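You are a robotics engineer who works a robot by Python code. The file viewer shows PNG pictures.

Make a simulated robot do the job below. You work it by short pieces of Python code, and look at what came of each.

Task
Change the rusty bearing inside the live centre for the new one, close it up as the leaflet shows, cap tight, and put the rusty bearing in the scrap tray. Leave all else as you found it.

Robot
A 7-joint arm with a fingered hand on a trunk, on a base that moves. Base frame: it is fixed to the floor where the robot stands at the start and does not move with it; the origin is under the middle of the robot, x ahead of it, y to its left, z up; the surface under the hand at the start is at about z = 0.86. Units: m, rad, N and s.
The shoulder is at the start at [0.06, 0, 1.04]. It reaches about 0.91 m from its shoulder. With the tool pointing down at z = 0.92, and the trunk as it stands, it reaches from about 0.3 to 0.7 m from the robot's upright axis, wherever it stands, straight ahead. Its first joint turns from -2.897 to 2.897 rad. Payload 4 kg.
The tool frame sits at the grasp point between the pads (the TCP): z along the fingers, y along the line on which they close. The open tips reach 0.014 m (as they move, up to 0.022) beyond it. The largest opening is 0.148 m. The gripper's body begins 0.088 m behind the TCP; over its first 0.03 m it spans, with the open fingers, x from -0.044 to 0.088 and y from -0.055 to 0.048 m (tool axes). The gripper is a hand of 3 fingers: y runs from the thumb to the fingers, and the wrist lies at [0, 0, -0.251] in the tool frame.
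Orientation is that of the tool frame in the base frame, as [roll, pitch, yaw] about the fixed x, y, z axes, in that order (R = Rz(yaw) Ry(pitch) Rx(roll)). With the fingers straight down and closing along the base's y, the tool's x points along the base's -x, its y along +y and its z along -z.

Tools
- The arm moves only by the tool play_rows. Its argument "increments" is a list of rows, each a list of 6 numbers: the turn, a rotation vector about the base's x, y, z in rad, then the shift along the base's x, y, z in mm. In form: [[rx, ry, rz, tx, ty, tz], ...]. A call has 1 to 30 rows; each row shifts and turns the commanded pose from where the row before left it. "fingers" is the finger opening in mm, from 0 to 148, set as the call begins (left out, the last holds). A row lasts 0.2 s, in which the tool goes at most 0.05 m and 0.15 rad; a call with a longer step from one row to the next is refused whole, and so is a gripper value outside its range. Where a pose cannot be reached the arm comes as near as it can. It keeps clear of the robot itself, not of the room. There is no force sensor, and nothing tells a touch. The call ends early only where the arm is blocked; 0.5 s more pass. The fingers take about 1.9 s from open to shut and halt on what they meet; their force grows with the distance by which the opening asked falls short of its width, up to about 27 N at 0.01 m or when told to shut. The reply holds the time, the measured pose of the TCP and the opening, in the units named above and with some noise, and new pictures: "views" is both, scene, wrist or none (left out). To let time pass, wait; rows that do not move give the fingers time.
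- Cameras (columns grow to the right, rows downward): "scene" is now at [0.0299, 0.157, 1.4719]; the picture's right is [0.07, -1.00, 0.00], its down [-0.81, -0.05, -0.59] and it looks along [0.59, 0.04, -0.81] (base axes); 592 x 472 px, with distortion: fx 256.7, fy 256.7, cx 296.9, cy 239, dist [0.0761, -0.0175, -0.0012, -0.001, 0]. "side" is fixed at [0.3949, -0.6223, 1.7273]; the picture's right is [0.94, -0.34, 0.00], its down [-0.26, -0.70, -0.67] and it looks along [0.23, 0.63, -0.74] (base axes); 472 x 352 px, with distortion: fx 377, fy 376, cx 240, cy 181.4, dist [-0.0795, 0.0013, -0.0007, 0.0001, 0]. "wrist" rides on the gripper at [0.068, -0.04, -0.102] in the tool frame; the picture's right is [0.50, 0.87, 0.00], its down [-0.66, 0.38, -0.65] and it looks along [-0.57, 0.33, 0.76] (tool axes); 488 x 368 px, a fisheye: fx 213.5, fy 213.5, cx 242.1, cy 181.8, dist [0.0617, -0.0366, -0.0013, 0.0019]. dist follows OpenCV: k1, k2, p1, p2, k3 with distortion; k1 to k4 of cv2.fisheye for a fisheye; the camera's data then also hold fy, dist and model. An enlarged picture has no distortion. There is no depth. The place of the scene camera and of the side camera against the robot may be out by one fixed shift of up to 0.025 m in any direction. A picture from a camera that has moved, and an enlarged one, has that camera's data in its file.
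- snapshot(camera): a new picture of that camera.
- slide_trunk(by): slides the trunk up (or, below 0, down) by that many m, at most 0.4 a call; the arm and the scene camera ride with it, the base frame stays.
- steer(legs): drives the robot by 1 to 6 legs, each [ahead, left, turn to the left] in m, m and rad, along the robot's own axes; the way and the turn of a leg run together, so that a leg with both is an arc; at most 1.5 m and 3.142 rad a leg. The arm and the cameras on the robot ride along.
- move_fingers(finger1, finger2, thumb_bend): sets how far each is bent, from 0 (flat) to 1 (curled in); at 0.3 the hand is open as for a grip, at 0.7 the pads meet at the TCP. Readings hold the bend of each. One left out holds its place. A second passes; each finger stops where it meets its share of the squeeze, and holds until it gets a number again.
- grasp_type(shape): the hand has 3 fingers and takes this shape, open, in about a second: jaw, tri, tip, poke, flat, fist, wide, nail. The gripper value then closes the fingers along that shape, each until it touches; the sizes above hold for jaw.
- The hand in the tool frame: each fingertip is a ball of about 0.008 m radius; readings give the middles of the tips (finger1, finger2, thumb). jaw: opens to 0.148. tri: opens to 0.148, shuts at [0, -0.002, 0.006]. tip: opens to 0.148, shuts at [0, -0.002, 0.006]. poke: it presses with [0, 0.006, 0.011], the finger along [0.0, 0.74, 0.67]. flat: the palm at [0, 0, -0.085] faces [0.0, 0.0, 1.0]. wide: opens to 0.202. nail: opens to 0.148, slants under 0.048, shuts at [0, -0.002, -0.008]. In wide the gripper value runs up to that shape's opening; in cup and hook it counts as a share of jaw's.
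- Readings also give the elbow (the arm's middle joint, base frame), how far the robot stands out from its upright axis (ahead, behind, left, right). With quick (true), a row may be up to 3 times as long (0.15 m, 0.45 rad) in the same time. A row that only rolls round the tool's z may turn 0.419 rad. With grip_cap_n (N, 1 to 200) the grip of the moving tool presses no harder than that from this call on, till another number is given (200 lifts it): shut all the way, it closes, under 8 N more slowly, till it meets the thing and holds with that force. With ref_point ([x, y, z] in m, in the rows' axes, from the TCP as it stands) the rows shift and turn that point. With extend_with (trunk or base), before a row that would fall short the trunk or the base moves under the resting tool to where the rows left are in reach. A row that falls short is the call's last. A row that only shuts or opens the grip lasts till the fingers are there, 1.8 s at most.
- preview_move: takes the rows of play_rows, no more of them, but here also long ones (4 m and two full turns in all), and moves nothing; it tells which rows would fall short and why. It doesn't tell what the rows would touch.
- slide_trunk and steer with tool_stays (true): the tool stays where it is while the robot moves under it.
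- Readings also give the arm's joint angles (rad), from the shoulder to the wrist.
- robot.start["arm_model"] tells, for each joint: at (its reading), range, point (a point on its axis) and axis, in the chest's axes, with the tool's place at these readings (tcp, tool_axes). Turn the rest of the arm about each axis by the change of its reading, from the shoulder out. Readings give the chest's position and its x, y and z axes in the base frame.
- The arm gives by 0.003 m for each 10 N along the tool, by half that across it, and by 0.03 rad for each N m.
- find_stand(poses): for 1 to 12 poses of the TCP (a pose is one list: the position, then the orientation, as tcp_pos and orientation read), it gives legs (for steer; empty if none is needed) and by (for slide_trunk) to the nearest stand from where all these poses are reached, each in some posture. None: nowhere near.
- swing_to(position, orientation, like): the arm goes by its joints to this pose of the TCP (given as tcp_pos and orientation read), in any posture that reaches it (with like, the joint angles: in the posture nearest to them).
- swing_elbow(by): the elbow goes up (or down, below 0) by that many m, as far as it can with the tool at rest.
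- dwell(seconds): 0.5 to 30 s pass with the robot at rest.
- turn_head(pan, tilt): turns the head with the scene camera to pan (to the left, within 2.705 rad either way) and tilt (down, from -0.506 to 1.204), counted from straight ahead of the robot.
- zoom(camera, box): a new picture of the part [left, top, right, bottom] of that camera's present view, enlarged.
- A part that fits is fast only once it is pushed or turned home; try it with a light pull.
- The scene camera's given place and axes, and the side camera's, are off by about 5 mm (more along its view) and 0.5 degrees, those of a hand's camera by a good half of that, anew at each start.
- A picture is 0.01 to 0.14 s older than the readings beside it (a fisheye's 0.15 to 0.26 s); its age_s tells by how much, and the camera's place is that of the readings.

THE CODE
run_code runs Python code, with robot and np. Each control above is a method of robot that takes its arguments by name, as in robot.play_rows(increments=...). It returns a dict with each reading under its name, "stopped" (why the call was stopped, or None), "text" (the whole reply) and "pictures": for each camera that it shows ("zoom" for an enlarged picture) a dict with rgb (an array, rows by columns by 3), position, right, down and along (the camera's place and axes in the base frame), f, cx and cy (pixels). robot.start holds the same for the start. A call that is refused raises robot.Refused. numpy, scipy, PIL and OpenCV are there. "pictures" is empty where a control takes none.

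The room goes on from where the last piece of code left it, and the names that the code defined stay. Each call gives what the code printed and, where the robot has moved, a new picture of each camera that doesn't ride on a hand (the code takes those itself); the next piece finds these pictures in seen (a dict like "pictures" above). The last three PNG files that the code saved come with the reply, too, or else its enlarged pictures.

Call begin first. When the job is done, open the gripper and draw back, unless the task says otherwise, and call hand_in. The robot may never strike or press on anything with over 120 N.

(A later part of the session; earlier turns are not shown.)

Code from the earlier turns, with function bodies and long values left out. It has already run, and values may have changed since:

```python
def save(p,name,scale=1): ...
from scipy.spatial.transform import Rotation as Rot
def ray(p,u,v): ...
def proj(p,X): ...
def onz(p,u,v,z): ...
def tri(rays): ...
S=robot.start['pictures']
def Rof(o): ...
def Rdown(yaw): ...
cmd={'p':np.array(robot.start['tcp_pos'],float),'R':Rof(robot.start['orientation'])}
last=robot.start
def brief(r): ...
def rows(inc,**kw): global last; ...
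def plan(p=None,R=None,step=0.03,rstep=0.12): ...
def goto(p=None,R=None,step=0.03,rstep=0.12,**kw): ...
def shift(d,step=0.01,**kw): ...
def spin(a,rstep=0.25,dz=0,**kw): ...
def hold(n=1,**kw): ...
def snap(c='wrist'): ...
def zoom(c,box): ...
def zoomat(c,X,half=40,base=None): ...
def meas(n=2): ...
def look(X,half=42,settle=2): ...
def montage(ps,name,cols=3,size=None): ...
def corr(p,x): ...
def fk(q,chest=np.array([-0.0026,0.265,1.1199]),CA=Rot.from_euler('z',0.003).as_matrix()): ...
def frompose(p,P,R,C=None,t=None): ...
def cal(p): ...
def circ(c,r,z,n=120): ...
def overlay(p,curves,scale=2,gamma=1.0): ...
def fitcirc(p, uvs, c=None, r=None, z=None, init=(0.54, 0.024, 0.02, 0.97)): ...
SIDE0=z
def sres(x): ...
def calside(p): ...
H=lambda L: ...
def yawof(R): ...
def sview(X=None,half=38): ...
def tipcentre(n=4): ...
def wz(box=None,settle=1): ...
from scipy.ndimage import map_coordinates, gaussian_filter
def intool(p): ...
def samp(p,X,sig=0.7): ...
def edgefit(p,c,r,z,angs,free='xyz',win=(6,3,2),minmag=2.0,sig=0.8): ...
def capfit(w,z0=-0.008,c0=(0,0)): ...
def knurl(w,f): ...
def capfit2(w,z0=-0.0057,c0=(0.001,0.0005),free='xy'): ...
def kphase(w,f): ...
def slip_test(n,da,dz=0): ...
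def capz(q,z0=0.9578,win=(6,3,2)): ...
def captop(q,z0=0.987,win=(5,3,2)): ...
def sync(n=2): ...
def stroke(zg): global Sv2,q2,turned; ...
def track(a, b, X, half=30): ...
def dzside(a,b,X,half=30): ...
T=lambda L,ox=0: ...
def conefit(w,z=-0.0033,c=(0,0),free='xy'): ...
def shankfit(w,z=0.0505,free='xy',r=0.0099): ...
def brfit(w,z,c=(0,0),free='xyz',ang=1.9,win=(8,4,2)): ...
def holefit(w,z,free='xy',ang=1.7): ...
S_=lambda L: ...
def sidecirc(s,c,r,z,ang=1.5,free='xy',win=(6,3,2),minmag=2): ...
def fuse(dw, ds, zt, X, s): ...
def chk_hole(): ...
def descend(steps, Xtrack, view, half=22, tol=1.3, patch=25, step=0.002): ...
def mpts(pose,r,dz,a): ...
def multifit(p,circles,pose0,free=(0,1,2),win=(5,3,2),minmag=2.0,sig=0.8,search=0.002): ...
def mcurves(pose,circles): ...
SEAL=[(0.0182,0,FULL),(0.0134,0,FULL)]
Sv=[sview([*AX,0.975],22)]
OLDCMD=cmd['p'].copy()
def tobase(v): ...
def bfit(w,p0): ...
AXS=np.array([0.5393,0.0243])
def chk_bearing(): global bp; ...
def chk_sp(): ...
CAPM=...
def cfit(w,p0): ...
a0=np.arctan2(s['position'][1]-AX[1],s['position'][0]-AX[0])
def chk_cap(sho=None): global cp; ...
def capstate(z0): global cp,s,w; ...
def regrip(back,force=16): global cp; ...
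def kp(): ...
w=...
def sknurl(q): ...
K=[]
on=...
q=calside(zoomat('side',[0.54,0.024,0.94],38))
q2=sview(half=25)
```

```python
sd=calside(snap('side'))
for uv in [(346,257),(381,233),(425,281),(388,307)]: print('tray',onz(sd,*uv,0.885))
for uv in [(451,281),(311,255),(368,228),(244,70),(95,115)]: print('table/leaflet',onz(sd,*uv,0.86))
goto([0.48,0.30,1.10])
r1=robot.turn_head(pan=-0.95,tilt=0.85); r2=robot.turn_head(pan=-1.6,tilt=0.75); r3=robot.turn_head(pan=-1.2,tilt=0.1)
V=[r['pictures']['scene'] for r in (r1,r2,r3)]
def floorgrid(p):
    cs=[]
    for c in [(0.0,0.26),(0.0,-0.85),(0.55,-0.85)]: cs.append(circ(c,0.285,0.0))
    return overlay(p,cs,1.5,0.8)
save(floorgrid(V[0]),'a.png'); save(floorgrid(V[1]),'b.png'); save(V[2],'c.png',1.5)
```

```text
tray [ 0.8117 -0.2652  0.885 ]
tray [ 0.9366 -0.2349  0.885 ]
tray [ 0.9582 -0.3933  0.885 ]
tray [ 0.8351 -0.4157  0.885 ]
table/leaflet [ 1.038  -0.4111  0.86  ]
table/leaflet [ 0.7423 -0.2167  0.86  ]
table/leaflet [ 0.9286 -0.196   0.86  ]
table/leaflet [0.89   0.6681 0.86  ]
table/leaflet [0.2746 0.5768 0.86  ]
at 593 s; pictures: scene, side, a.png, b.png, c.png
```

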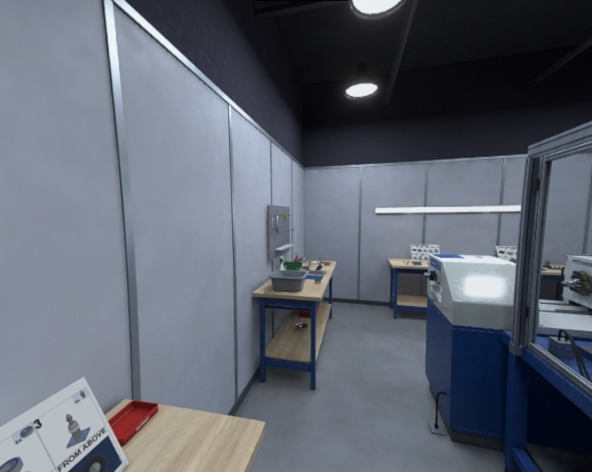

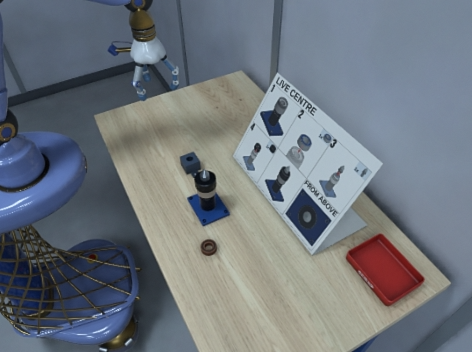

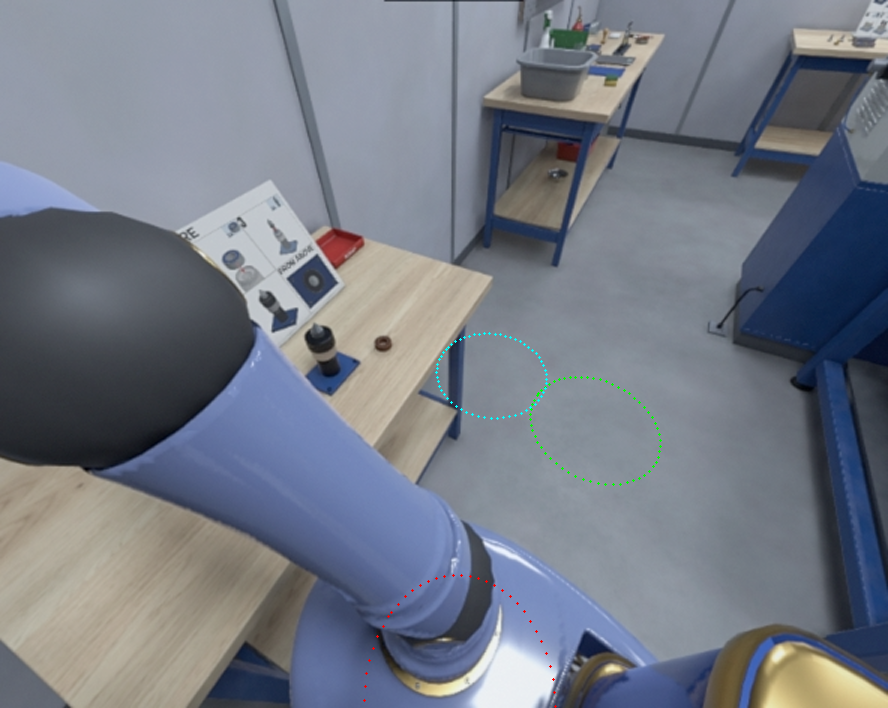

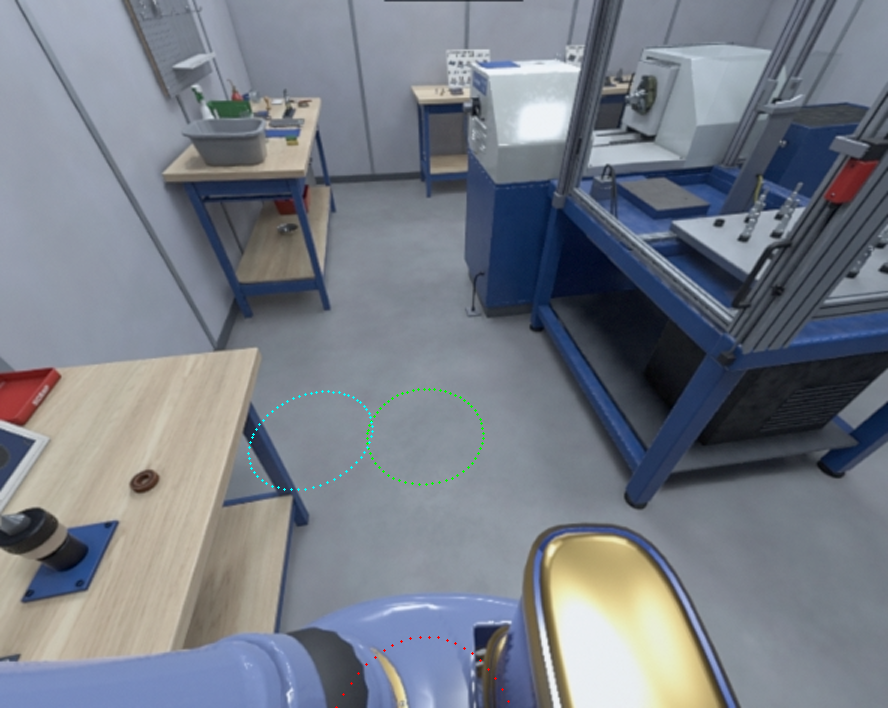

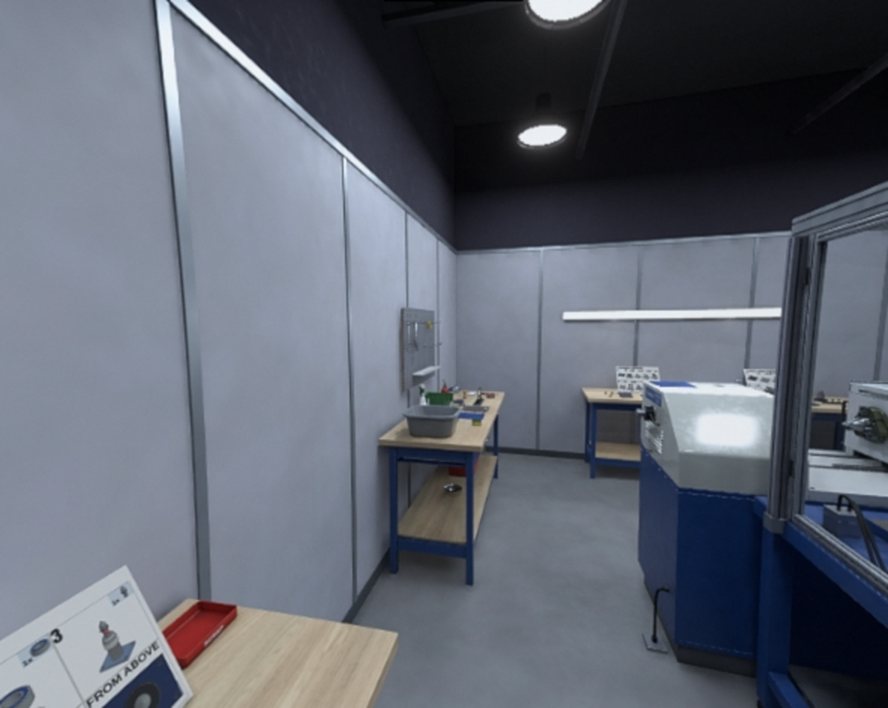

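```python
print('wall',onz(V[1],215/1.5,350/1.5,0),onz(V[1],240/1.5,305/1.5,0),'leg',onz(V[1],302/1.5,524/1.5,0),'bench',onz(V[1],326/1.5,309/1.5,0),'machine',onz(V[1],636/1.5,505/1.5,0))
robot.turn_head(pan=-0.6,tilt=0.94)
print(sync(3)); hold(1,fingers=62)
goto([0.47,-0.11,1.10]); goto([*OLDCMD[:2],0.915],step=0.025); hold(2)
w=wz(); f=multifit(intool(w),SEAL,[0,0,0.039],search=0.007); print(f); L=[overlay(intool(w),mcurves(f[0],SEAL),1,0.8)]
if f[1]<0.4:
    shift(tobase([f[0][0],f[0][1],f[0][2]-0.008]),step=0.008); hold(2)
    w=wz(); f=multifit(intool(w),SEAL,[0,0,0.008],search=0.003); print(f)
    shift(tobase([f[0][0],f[0][1],f[0][2]-0.0008]),step=0.003); hold(2,fingers=54)
    w=wz(); f=multifit(intool(w),SEAL,[0,0,0.001],search=0.003); print(f); L.append(w); brief(last)
montage(L,'a.png')
```

```text
wall [ 1.2483 -1.4875  0.    ] [ 1.2636 -1.9501  0.    ] leg [ 0.4888 -0.4105  0.    ] bench [ 0.6795 -1.8924  0.    ] machine [-0.8864 -0.446  -0.    ]
[0.0025 0.0015 0.0083]
(array([-0.0004,  0.0028,  0.0383,  0.    ,  0.    ]), 0.24, 144)
(array([ 0.0002, -0.0013,  0.0085,  0.    ,  0.    ]), 0.25, 144)
(array([-0.0005, -0.0012,  0.0003,  0.    ,  0.    ]), 0.25, 144)
t 606.4 tcp [0.5007, -0.1089, 0.8756] ori [3.139, -0.001, 2.308] w 0.0543 bend [0.56, 0.55, 0.56] q [0.356, 1.04, -0.625, 1.253, 0.628, 1.04, -1.799] stop None
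at 606 s; pictures: scene, side, a.png
```

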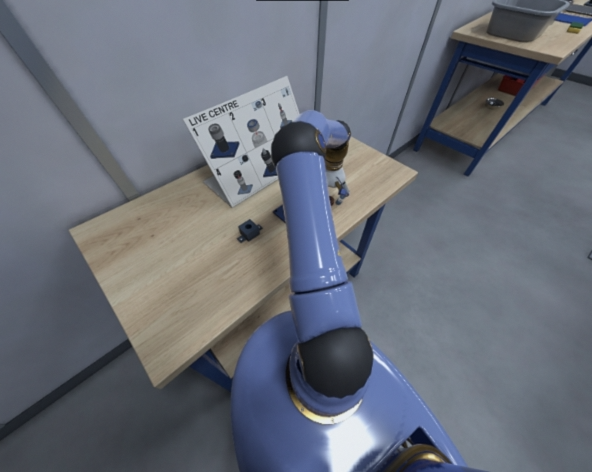

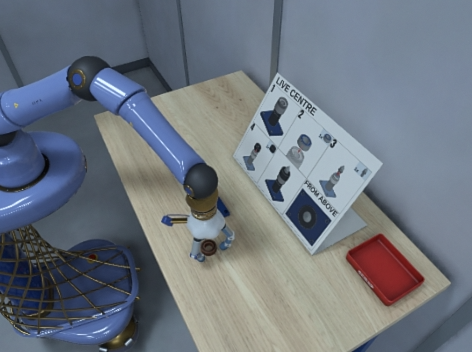

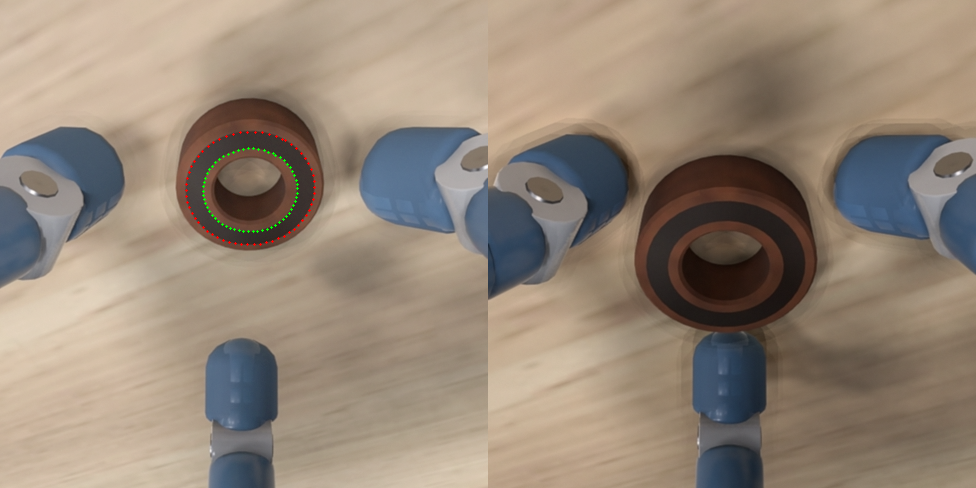

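```python
hold(4,fingers=0,grip_cap_n=5); hold(3,fingers=0,grip_cap_n=14)
w=wz(); f=bfit(w,f[0]); print('shut',f)
shift([0,0,0.02],step=0.004); w=wz(); f=bfit(w,f[0]); print('up',f,last['width'])
if f[1]<0.4 and f[0][2]<0.003:
    goto([0.48,-0.11,1.10],step=0.02); goto([0.42,0.0,1.10],step=0.025); goto([0.42,0.26,1.10],step=0.025)
    robot.turn_head(pan=-1.0,tilt=0.94)
    r=robot.steer(legs=[[0.0,-1.15,0.0]]); print(r['text'])
    cmd['p']=np.array(r['tcp_pos'],float); cmd['R']=Rof(r['orientation'])
    w=wz(); print(bfit(w,f[0]))
    r=robot.turn_head(pan=0.45,tilt=0.9); save(snap(),'a.png',1.6)
```

```text
shut (array([ 0.0002,  0.0003,  0.0001,  0.0001, -0.0046]), 0.24, 144)
up (array([-0.    ,  0.0005, -0.    ,  0.0039, -0.0012]), 0.25, 144) 0.0382
t: 625.8
tcp_pos: [0.4141, -0.8891, 1.0984]
orientation: [3.14, 0.0, 2.306]
width: 0.0387
shape: jaw
bend: [0.6, 0.6, 0.6]
fingertips: [[0.0233, 0.0138, 0.0048], [-0.022, 0.0127, 0.0055], [-0.0006, -0.0251, 0.0048]]
joint angles: [-0.641, 0.059, -0.67, 1.965, 0.042, 1.127, -0.789]
elbow: [0.105, -0.8732, 1.4547]
trunk travel left (down, up): [-0.555, 0.035]
robot x, y, heading: [-0.0116, -0.8837, -0.006]
stands out: [0.487, 0.287, 0.319, 0.265]
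chest position: [-0.0065, -0.8837, 1.1192]
chest axes: [[1.0, -0.006, -0.0001], [0.006, 1.0, 0.0001], [0.0001, -0.0001, 1.0]]
head pan, tilt: [-1.0, 0.941]
(array([-0.0001,  0.0008, -0.0002,  0.0068, -0.0024]), 0.24, 144)
at 628 s; pictures: scene, side, a.png
```

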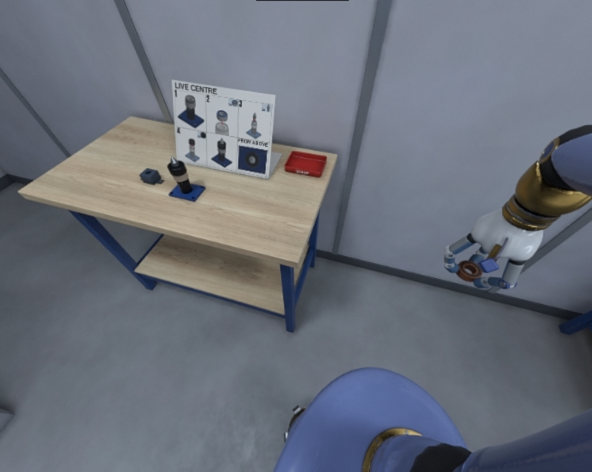

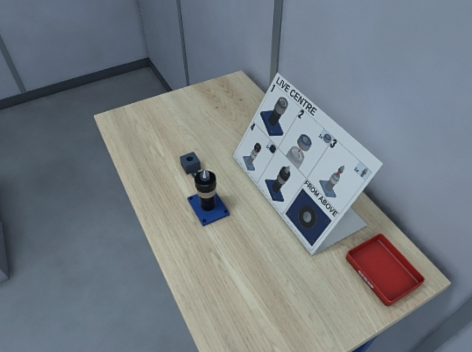

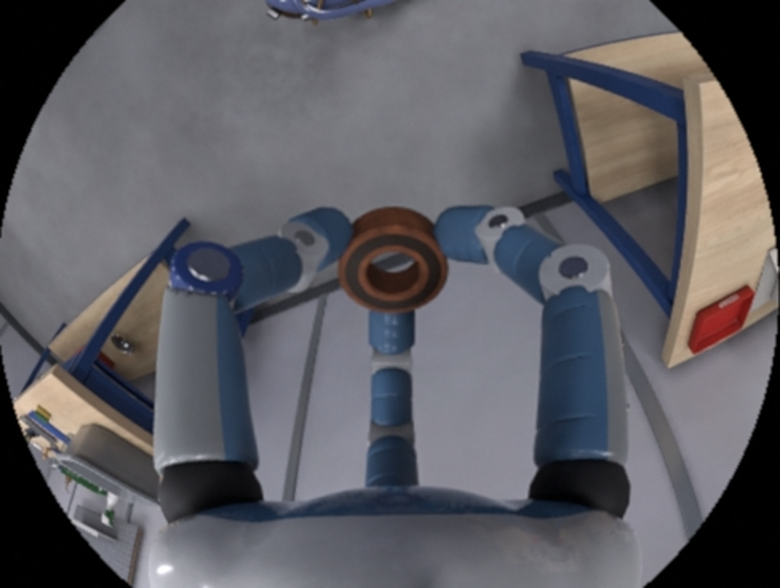

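```python
r=robot.steer(legs=[[0.30,0,0],[0,0,0.8],[0.209,-0.215,0]]); print(r['text'])
cmd['p']=np.array(r['tcp_pos'],float); cmd['R']=Rdown(yawof(Rof(r['orientation']))); 
Rm=Rof(r['orientation']); print(Rot.from_matrix(Rm@cmd['R'].T).as_rotvec())
robot.turn_head(pan=0.2,tilt=0.94)
save(snap(),'a.png',1.6)
```

```text
t: 634.8
tcp_pos: [0.8909, -0.5884, 1.0985]
orientation: [3.14, 0.001, 3.103]
width: 0.0382
shape: jaw
bend: [0.61, 0.6, 0.6]
fingertips: [[0.0226, 0.013, 0.0049], [-0.0222, 0.0134, 0.0062], [-0.0006, -0.0251, 0.0048]]
joint angles: [-0.641, 0.059, -0.67, 1.965, 0.042, 1.127, -0.789]
elbow: [0.6652, -0.8018, 1.4537]
trunk travel left (down, up): [-0.555, 0.035]
robot x, y, heading: [0.5942, -0.8871, 0.785]
stands out: [0.487, 0.336, 0.341, 0.263]
chest position: [0.5945, -0.8875, 1.1196]
chest axes: [[0.7029, 0.7113, -0.0004], [-0.7113, 0.7029, 0.0001], [0.0003, 0.0002, 1.0]]
head pan, tilt: [0.449, 0.902]
[ 0.0016 -0.0011  0.    ]
at 636 s; pictures: scene, side, a.png
```

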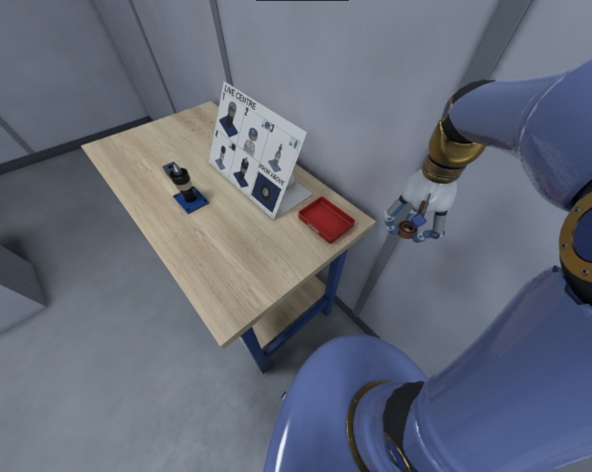

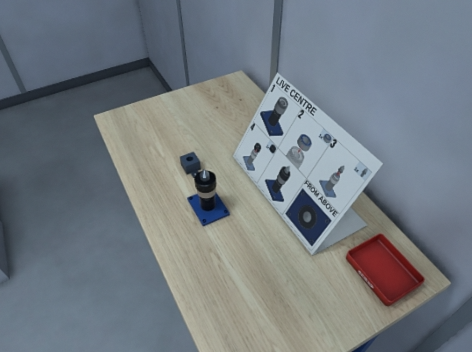

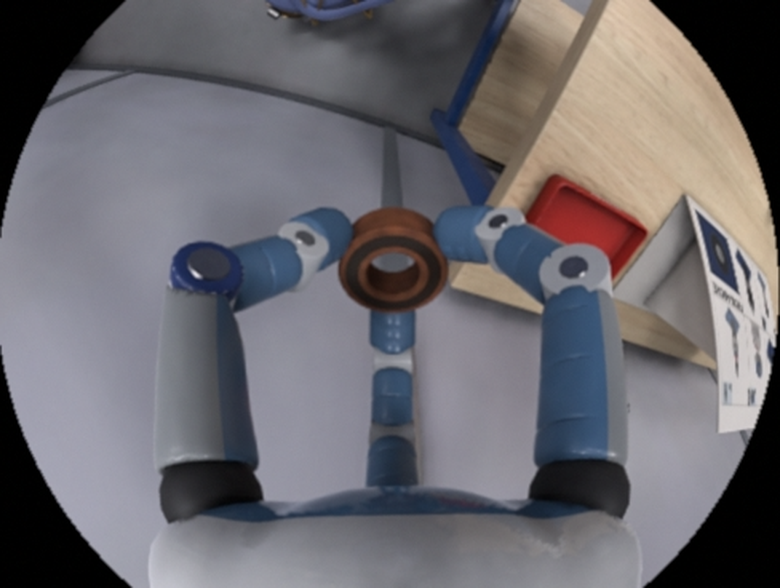

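```python
TS=sview([0.885,-0.327,0.875],55)
goto([0.886,-0.45,1.02],Rdown(np.pi+0.147),step=0.025); goto([0.886,-0.335,0.95],step=0.02); hold(2); brief(last)
w=wz([110,20,380,230]); p=cal(w); print(bfit(wz(),f[0]))
save(TS,'a.png',2); save(w,'b.png',2); TW=w
```

```text
t 640.8 tcp [0.8868, -0.3353, 0.9498] ori [3.136, 0.003, -2.998] w 0.0376 bend [0.61, 0.61, 0.6] q [-0.581, 0.841, -0.445, 1.285, 0.37, 1.091, -0.827] stop None
(array([-0.0004,  0.0004, -0.0002, -0.0027, -0.0014]), 0.25, 144)
at 641 s; pictures: scene, side, a.png, b.png
```

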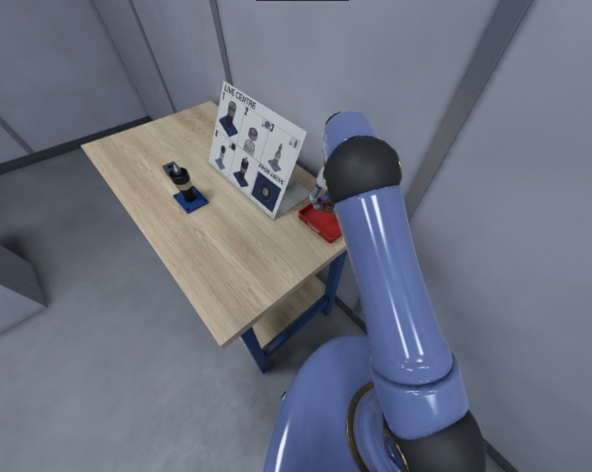

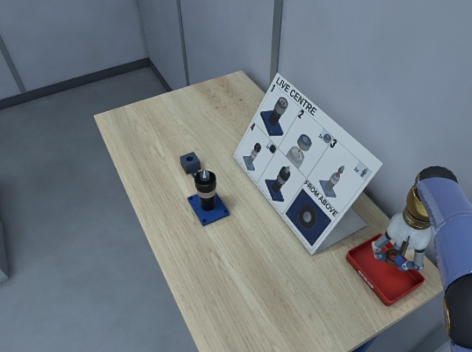

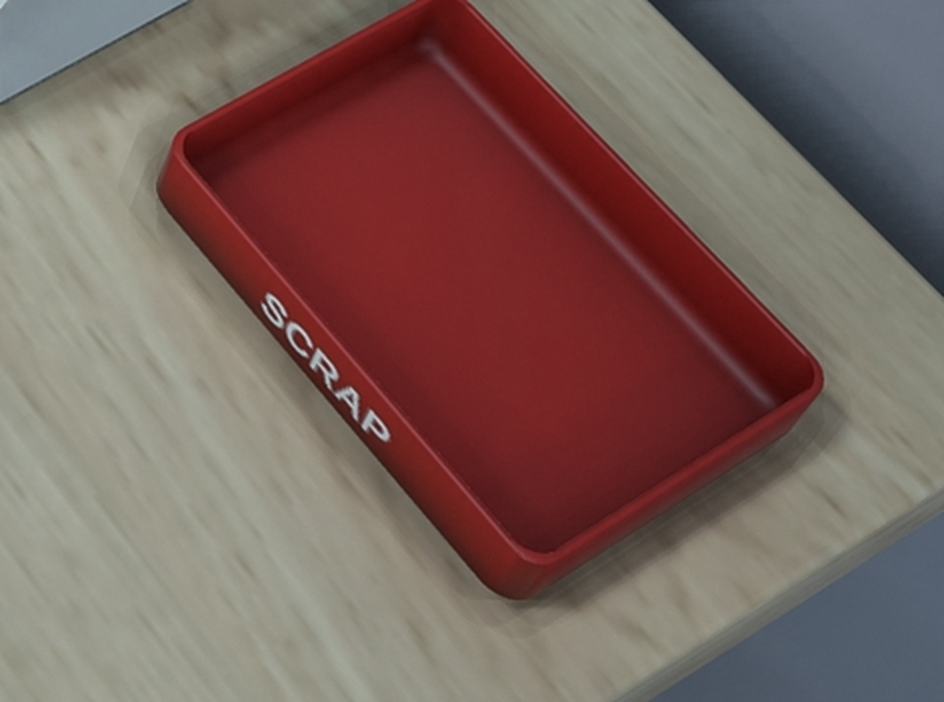

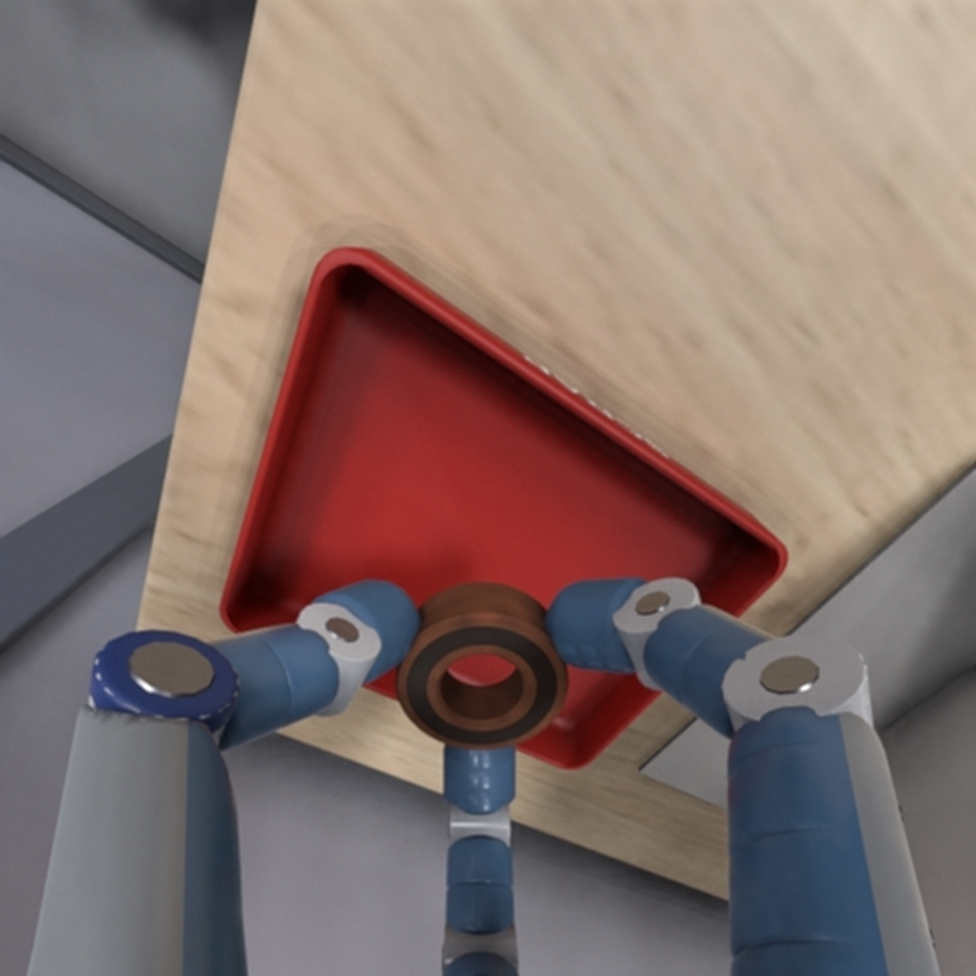

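```python
p=cal(TW)
cs=[(343,262),(222,612),(572,767),(785,555)]; sc=[(540,560),(822,375),None,(180,140)]
for a,b in zip(cs,sc):
    if b: print(tri([ray(p,a[0]/2,a[1]/2),ray(TS,b[0]/2,b[1]/2)]))
C=np.array([onz(p,u/2,v/2,0.885) for u,v in cs]); print(C,C.mean(0))
C2=np.array([onz(p,u/2,v/2,0.880) for u,v in cs]); print(C2.mean(0))
goto([C.mean(0)[0],C.mean(0)[1]-0.002,0.90],step=0.012); hold(2); brief(last)
s=sview([0.885,-0.327,0.885],55); w=wz([70,20,420,300]); montage([s,w],'a.png',cols=2,size=750)
```

```text
(array([ 0.8455, -0.4085,  0.8906]), array([0.0002, 0.0002]))
(array([ 0.9443, -0.3946,  0.9039]), array([0.0022, 0.0022]))
(array([ 0.8219, -0.2586,  0.8885]), array([0.0025, 0.0025]))
[[ 0.846  -0.4091  0.885 ]
 [ 0.9566 -0.3961  0.885 ]
 [ 0.9366 -0.2404  0.885 ]
 [ 0.8208 -0.2587  0.885 ]] [ 0.89   -0.3261  0.885 ]
[ 0.892  -0.3242  0.88  ]
t 643.3 tcp [0.8892, -0.3299, 0.9009] ori [3.136, 0.003, -2.998] w 0.0383 bend [0.61, 0.6, 0.6] q [-0.559, 0.929, -0.41, 1.274, 0.387, 1.011, -0.833] stop None
at 644 s; pictures: scene, side, a.png
```

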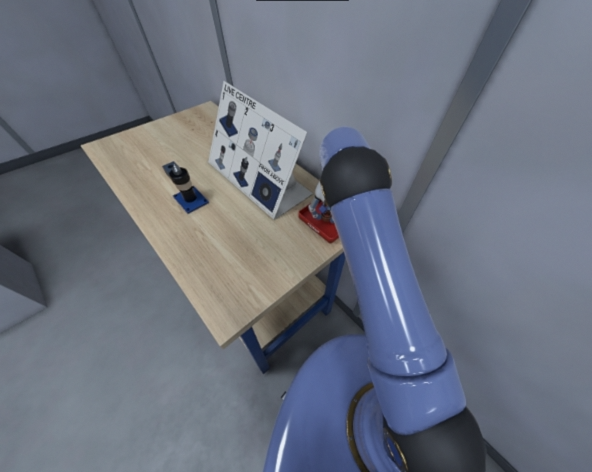

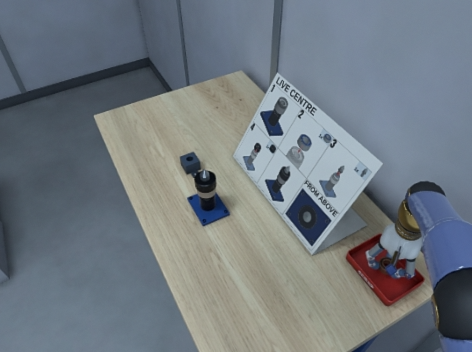

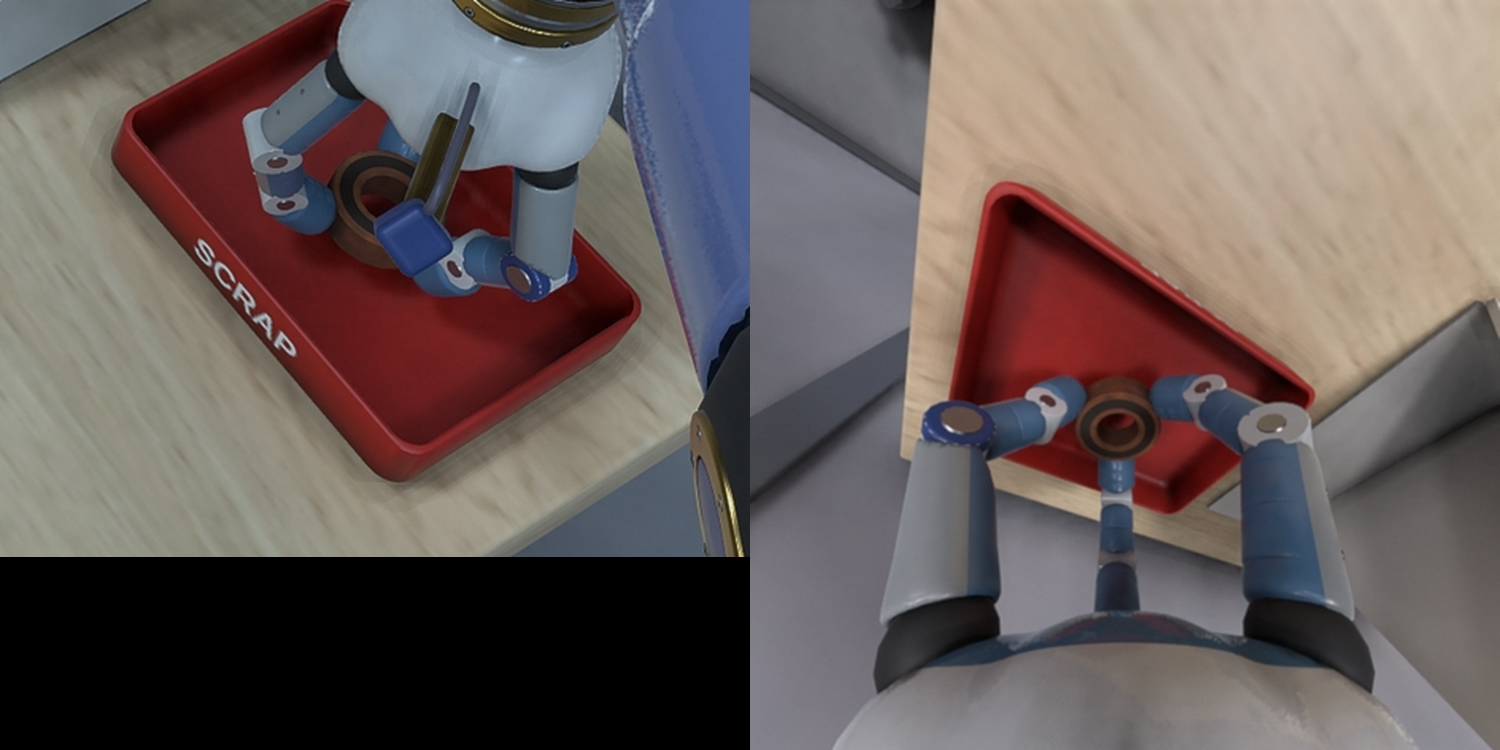

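```python
shift([-0.001,0,-0.010],step=0.003)
O=descend([0.003,0.003,0.002,0.0015,0.0015,0.0015,0.0015],[0.885,-0.326,0.888],[0.885,-0.327,0.885],45,tol=1.6,patch=35)
w=wz(); print(bfit(w,f[0])); montage([O[-1],w],'a.png',cols=2,size=750)
```

```text
cmd z 0.887 moved (-2.64, -0.78, 0.98) lag 0.36 [0.889, -0.3279, 0.8871] 0.0383
cmd z 0.884 moved (-2.65, -0.55, 0.98) lag 0.71 [0.8886, -0.3288, 0.8842] 0.0383
cmd z 0.882 moved (-0.9, 1.86, 0.99) lag 1.81 [0.889, -0.3299, 0.8819] 0.0383
contact
(array([-0.0004,  0.0006, -0.0003,  0.0007, -0.002 ]), 0.24, 144)
at 648 s; pictures: scene, side, a.png
```

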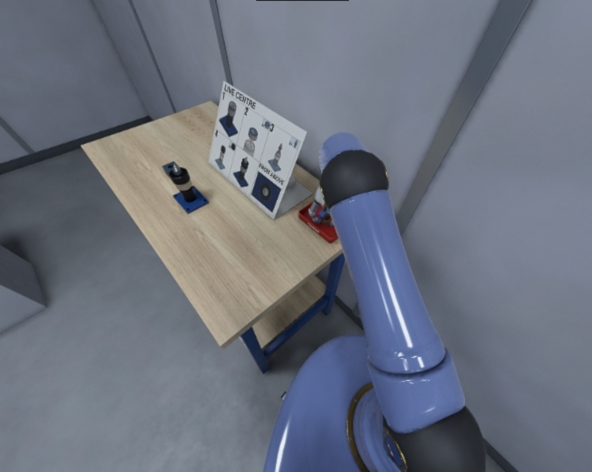

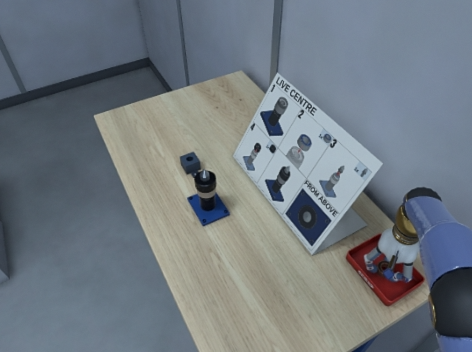

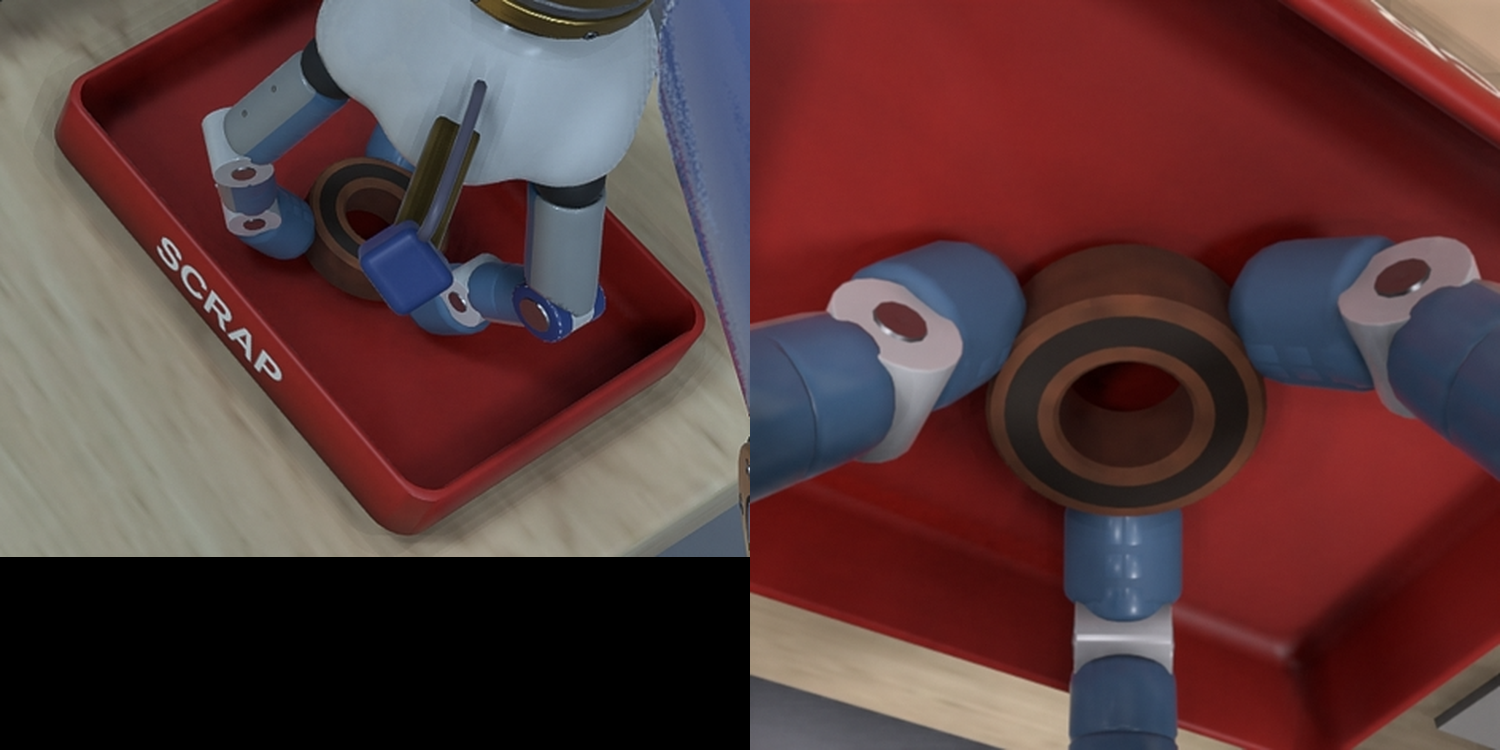

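```python
O=descend([0.0015,0.0015,0.0015],[0.885,-0.326,0.880],[0.885,-0.327,0.885],45,tol=1.8,patch=35)
shift([0,0,0.0008]); hold(4,fingers=48); w=wz(); print(bfit(w,f[0])); brief(last)
goto([*cmd['p'][:2],0.92],step=0.006); goto([*cmd['p'][:2],1.0],step=0.02); hold(2)
w2=wz([110,20,380,230]); montage([w,w2],'a.png',cols=2,size=700)
```

```text
cmd z 0.8805 moved (-1.39, -0.32, 0.99) lag 0.11 [0.8896, -0.3289, 0.8808] 0.0383
cmd z 0.879 moved (-2.2, 0.08, 0.98) lag -0.59 [0.8892, -0.3281, 0.8802] 0.0383
cmd z 0.8775 moved (-0.69, -0.31, 0.97) lag 0.22 [0.8892, -0.328, 0.8794] 0.0385
(array([-0.0004,  0.0007, -0.0007,  0.0033, -0.0017]), 0.25, 144)
t 654.5 tcp [0.8896, -0.3289, 0.8785] ori [3.136, 0.003, -2.998] w 0.0491 bend [0.58, 0.58, 0.57] q [-0.55, 0.963, -0.396, 1.278, 0.394, 0.969, -0.836] stop None
at 658 s; pictures: scene, side, a.png
```

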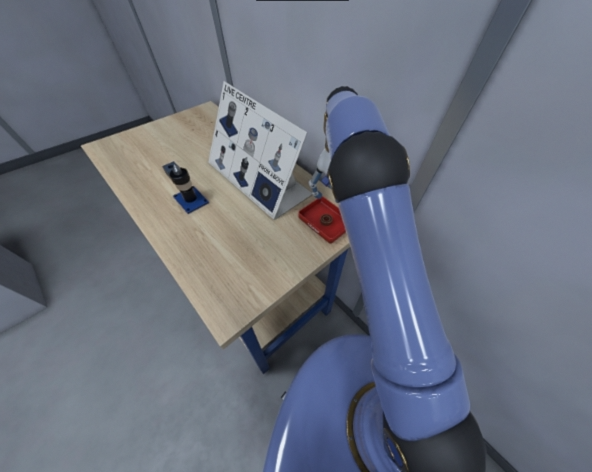

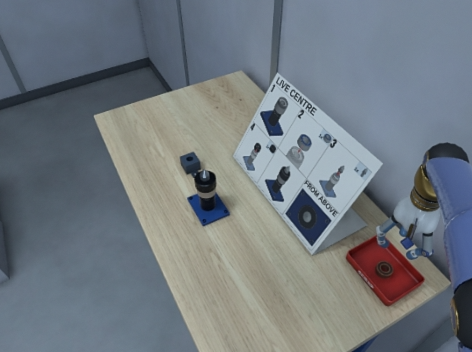

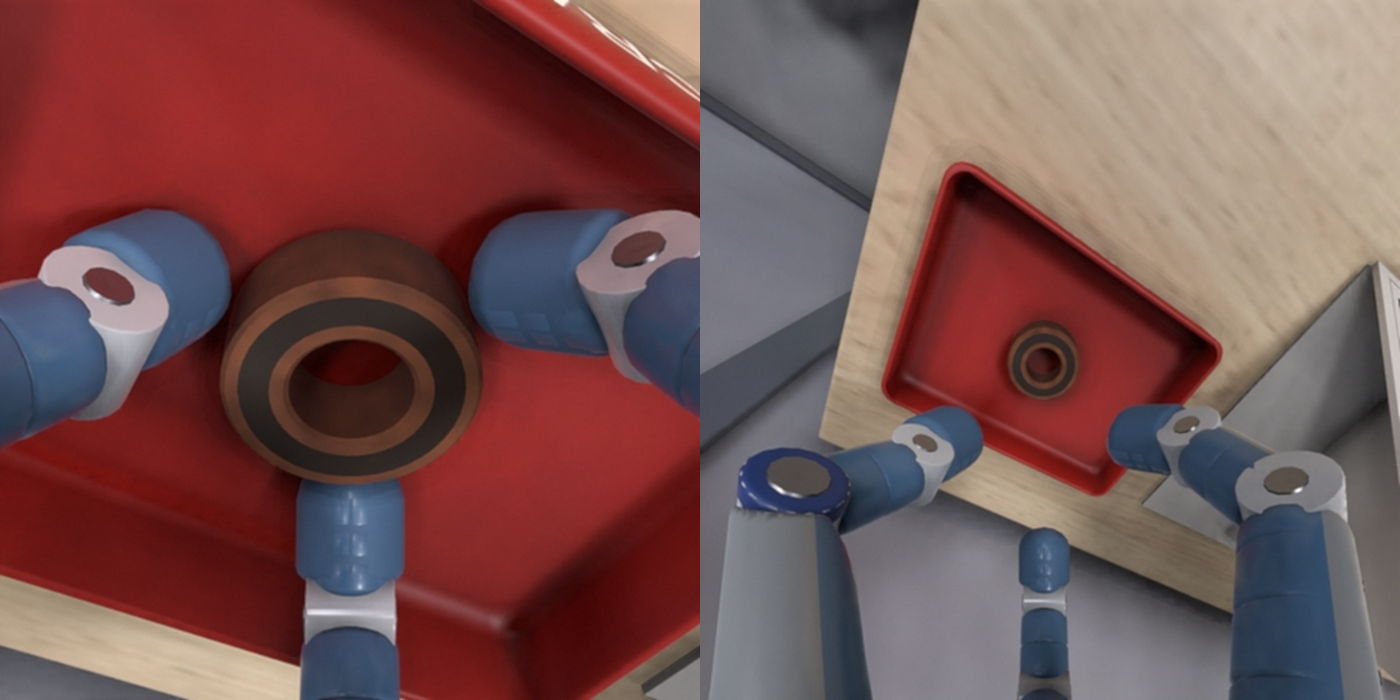

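```python
goto([0.88,-0.60,1.14],step=0.025); hold(4,fingers=148); robot.dwell(seconds=2)
q=calside(zoomat('side',[0.54,0.024,0.94],38)); print(captop(q,0.9868),capz(q))
t=sview([0.885,-0.327,0.875],55); sd=snap('side')
montage([q,t],'a.png',cols=2,size=750); montage([S['side'],sd],'b.png',cols=2,size=750); brief(last)
```

```text
(np.float64(0.9866), 60) (array([0.5395, 0.0244, 0.9572, 0.0283]), 0.24675824408364722, 60)
t 663.5 tcp [0.8813, -0.6002, 1.14] ori [-3.141, -0.003, -2.997] w 0.1475 bend [0.3, 0.3, 0.3] q [-0.586, -0.031, -0.581, 1.911, -0.017, 1.258, -0.915] stop None
at 666 s; pictures: scene, side, a.png, b.png
```

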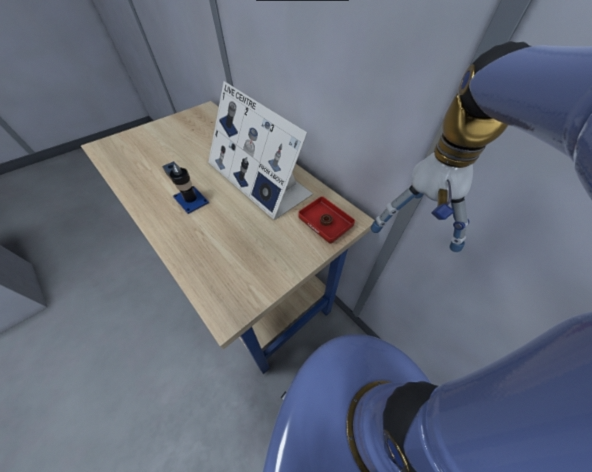

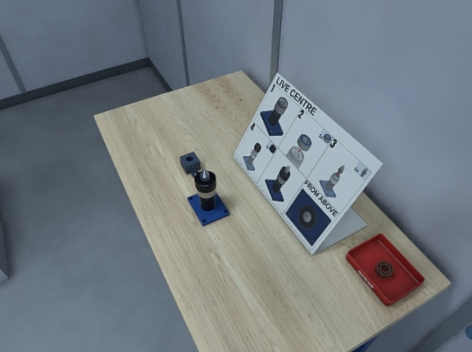

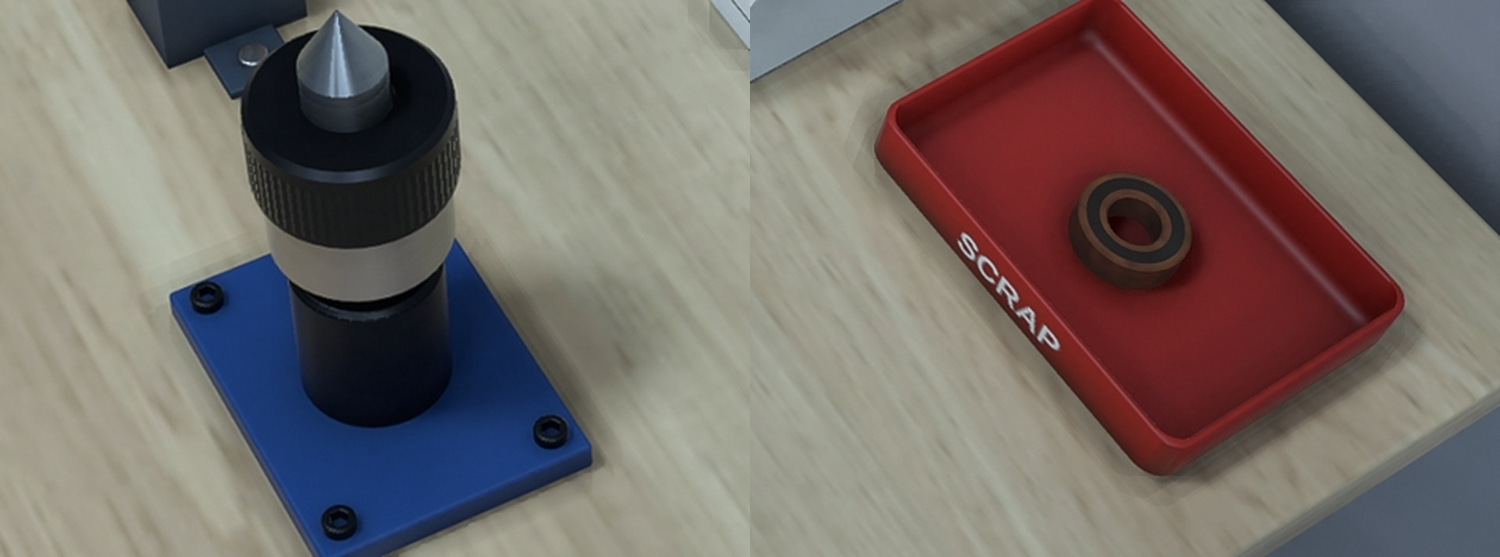

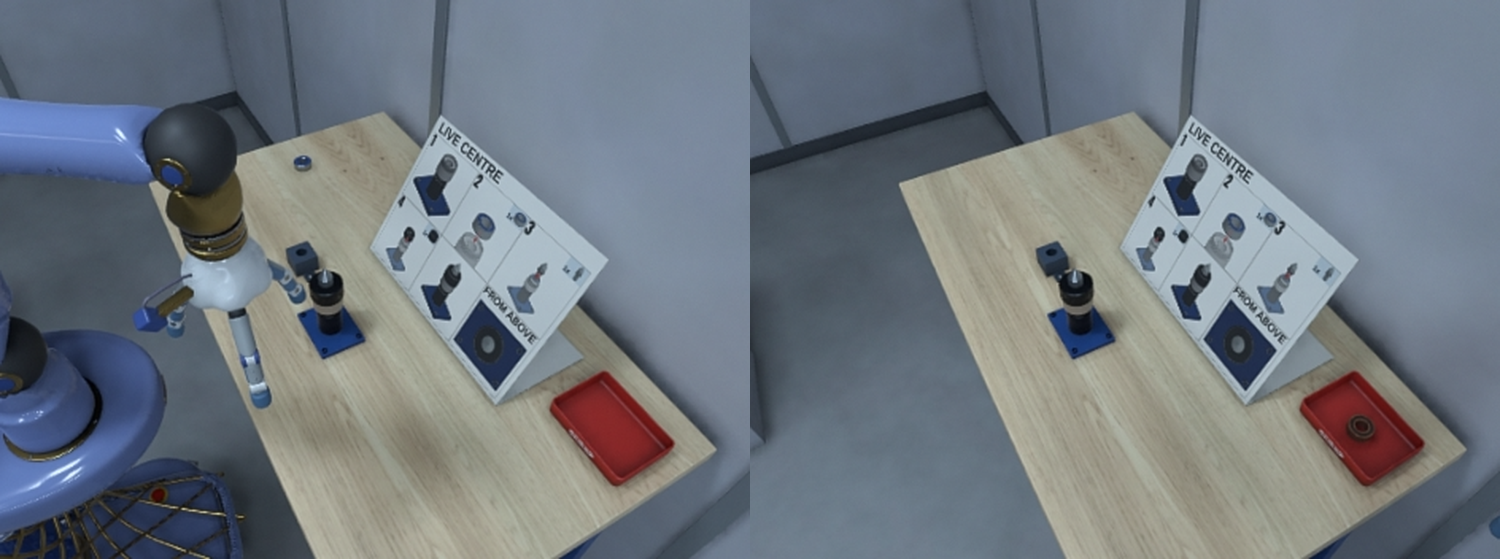

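Request:
hand_in()

```text
Handed in.
```

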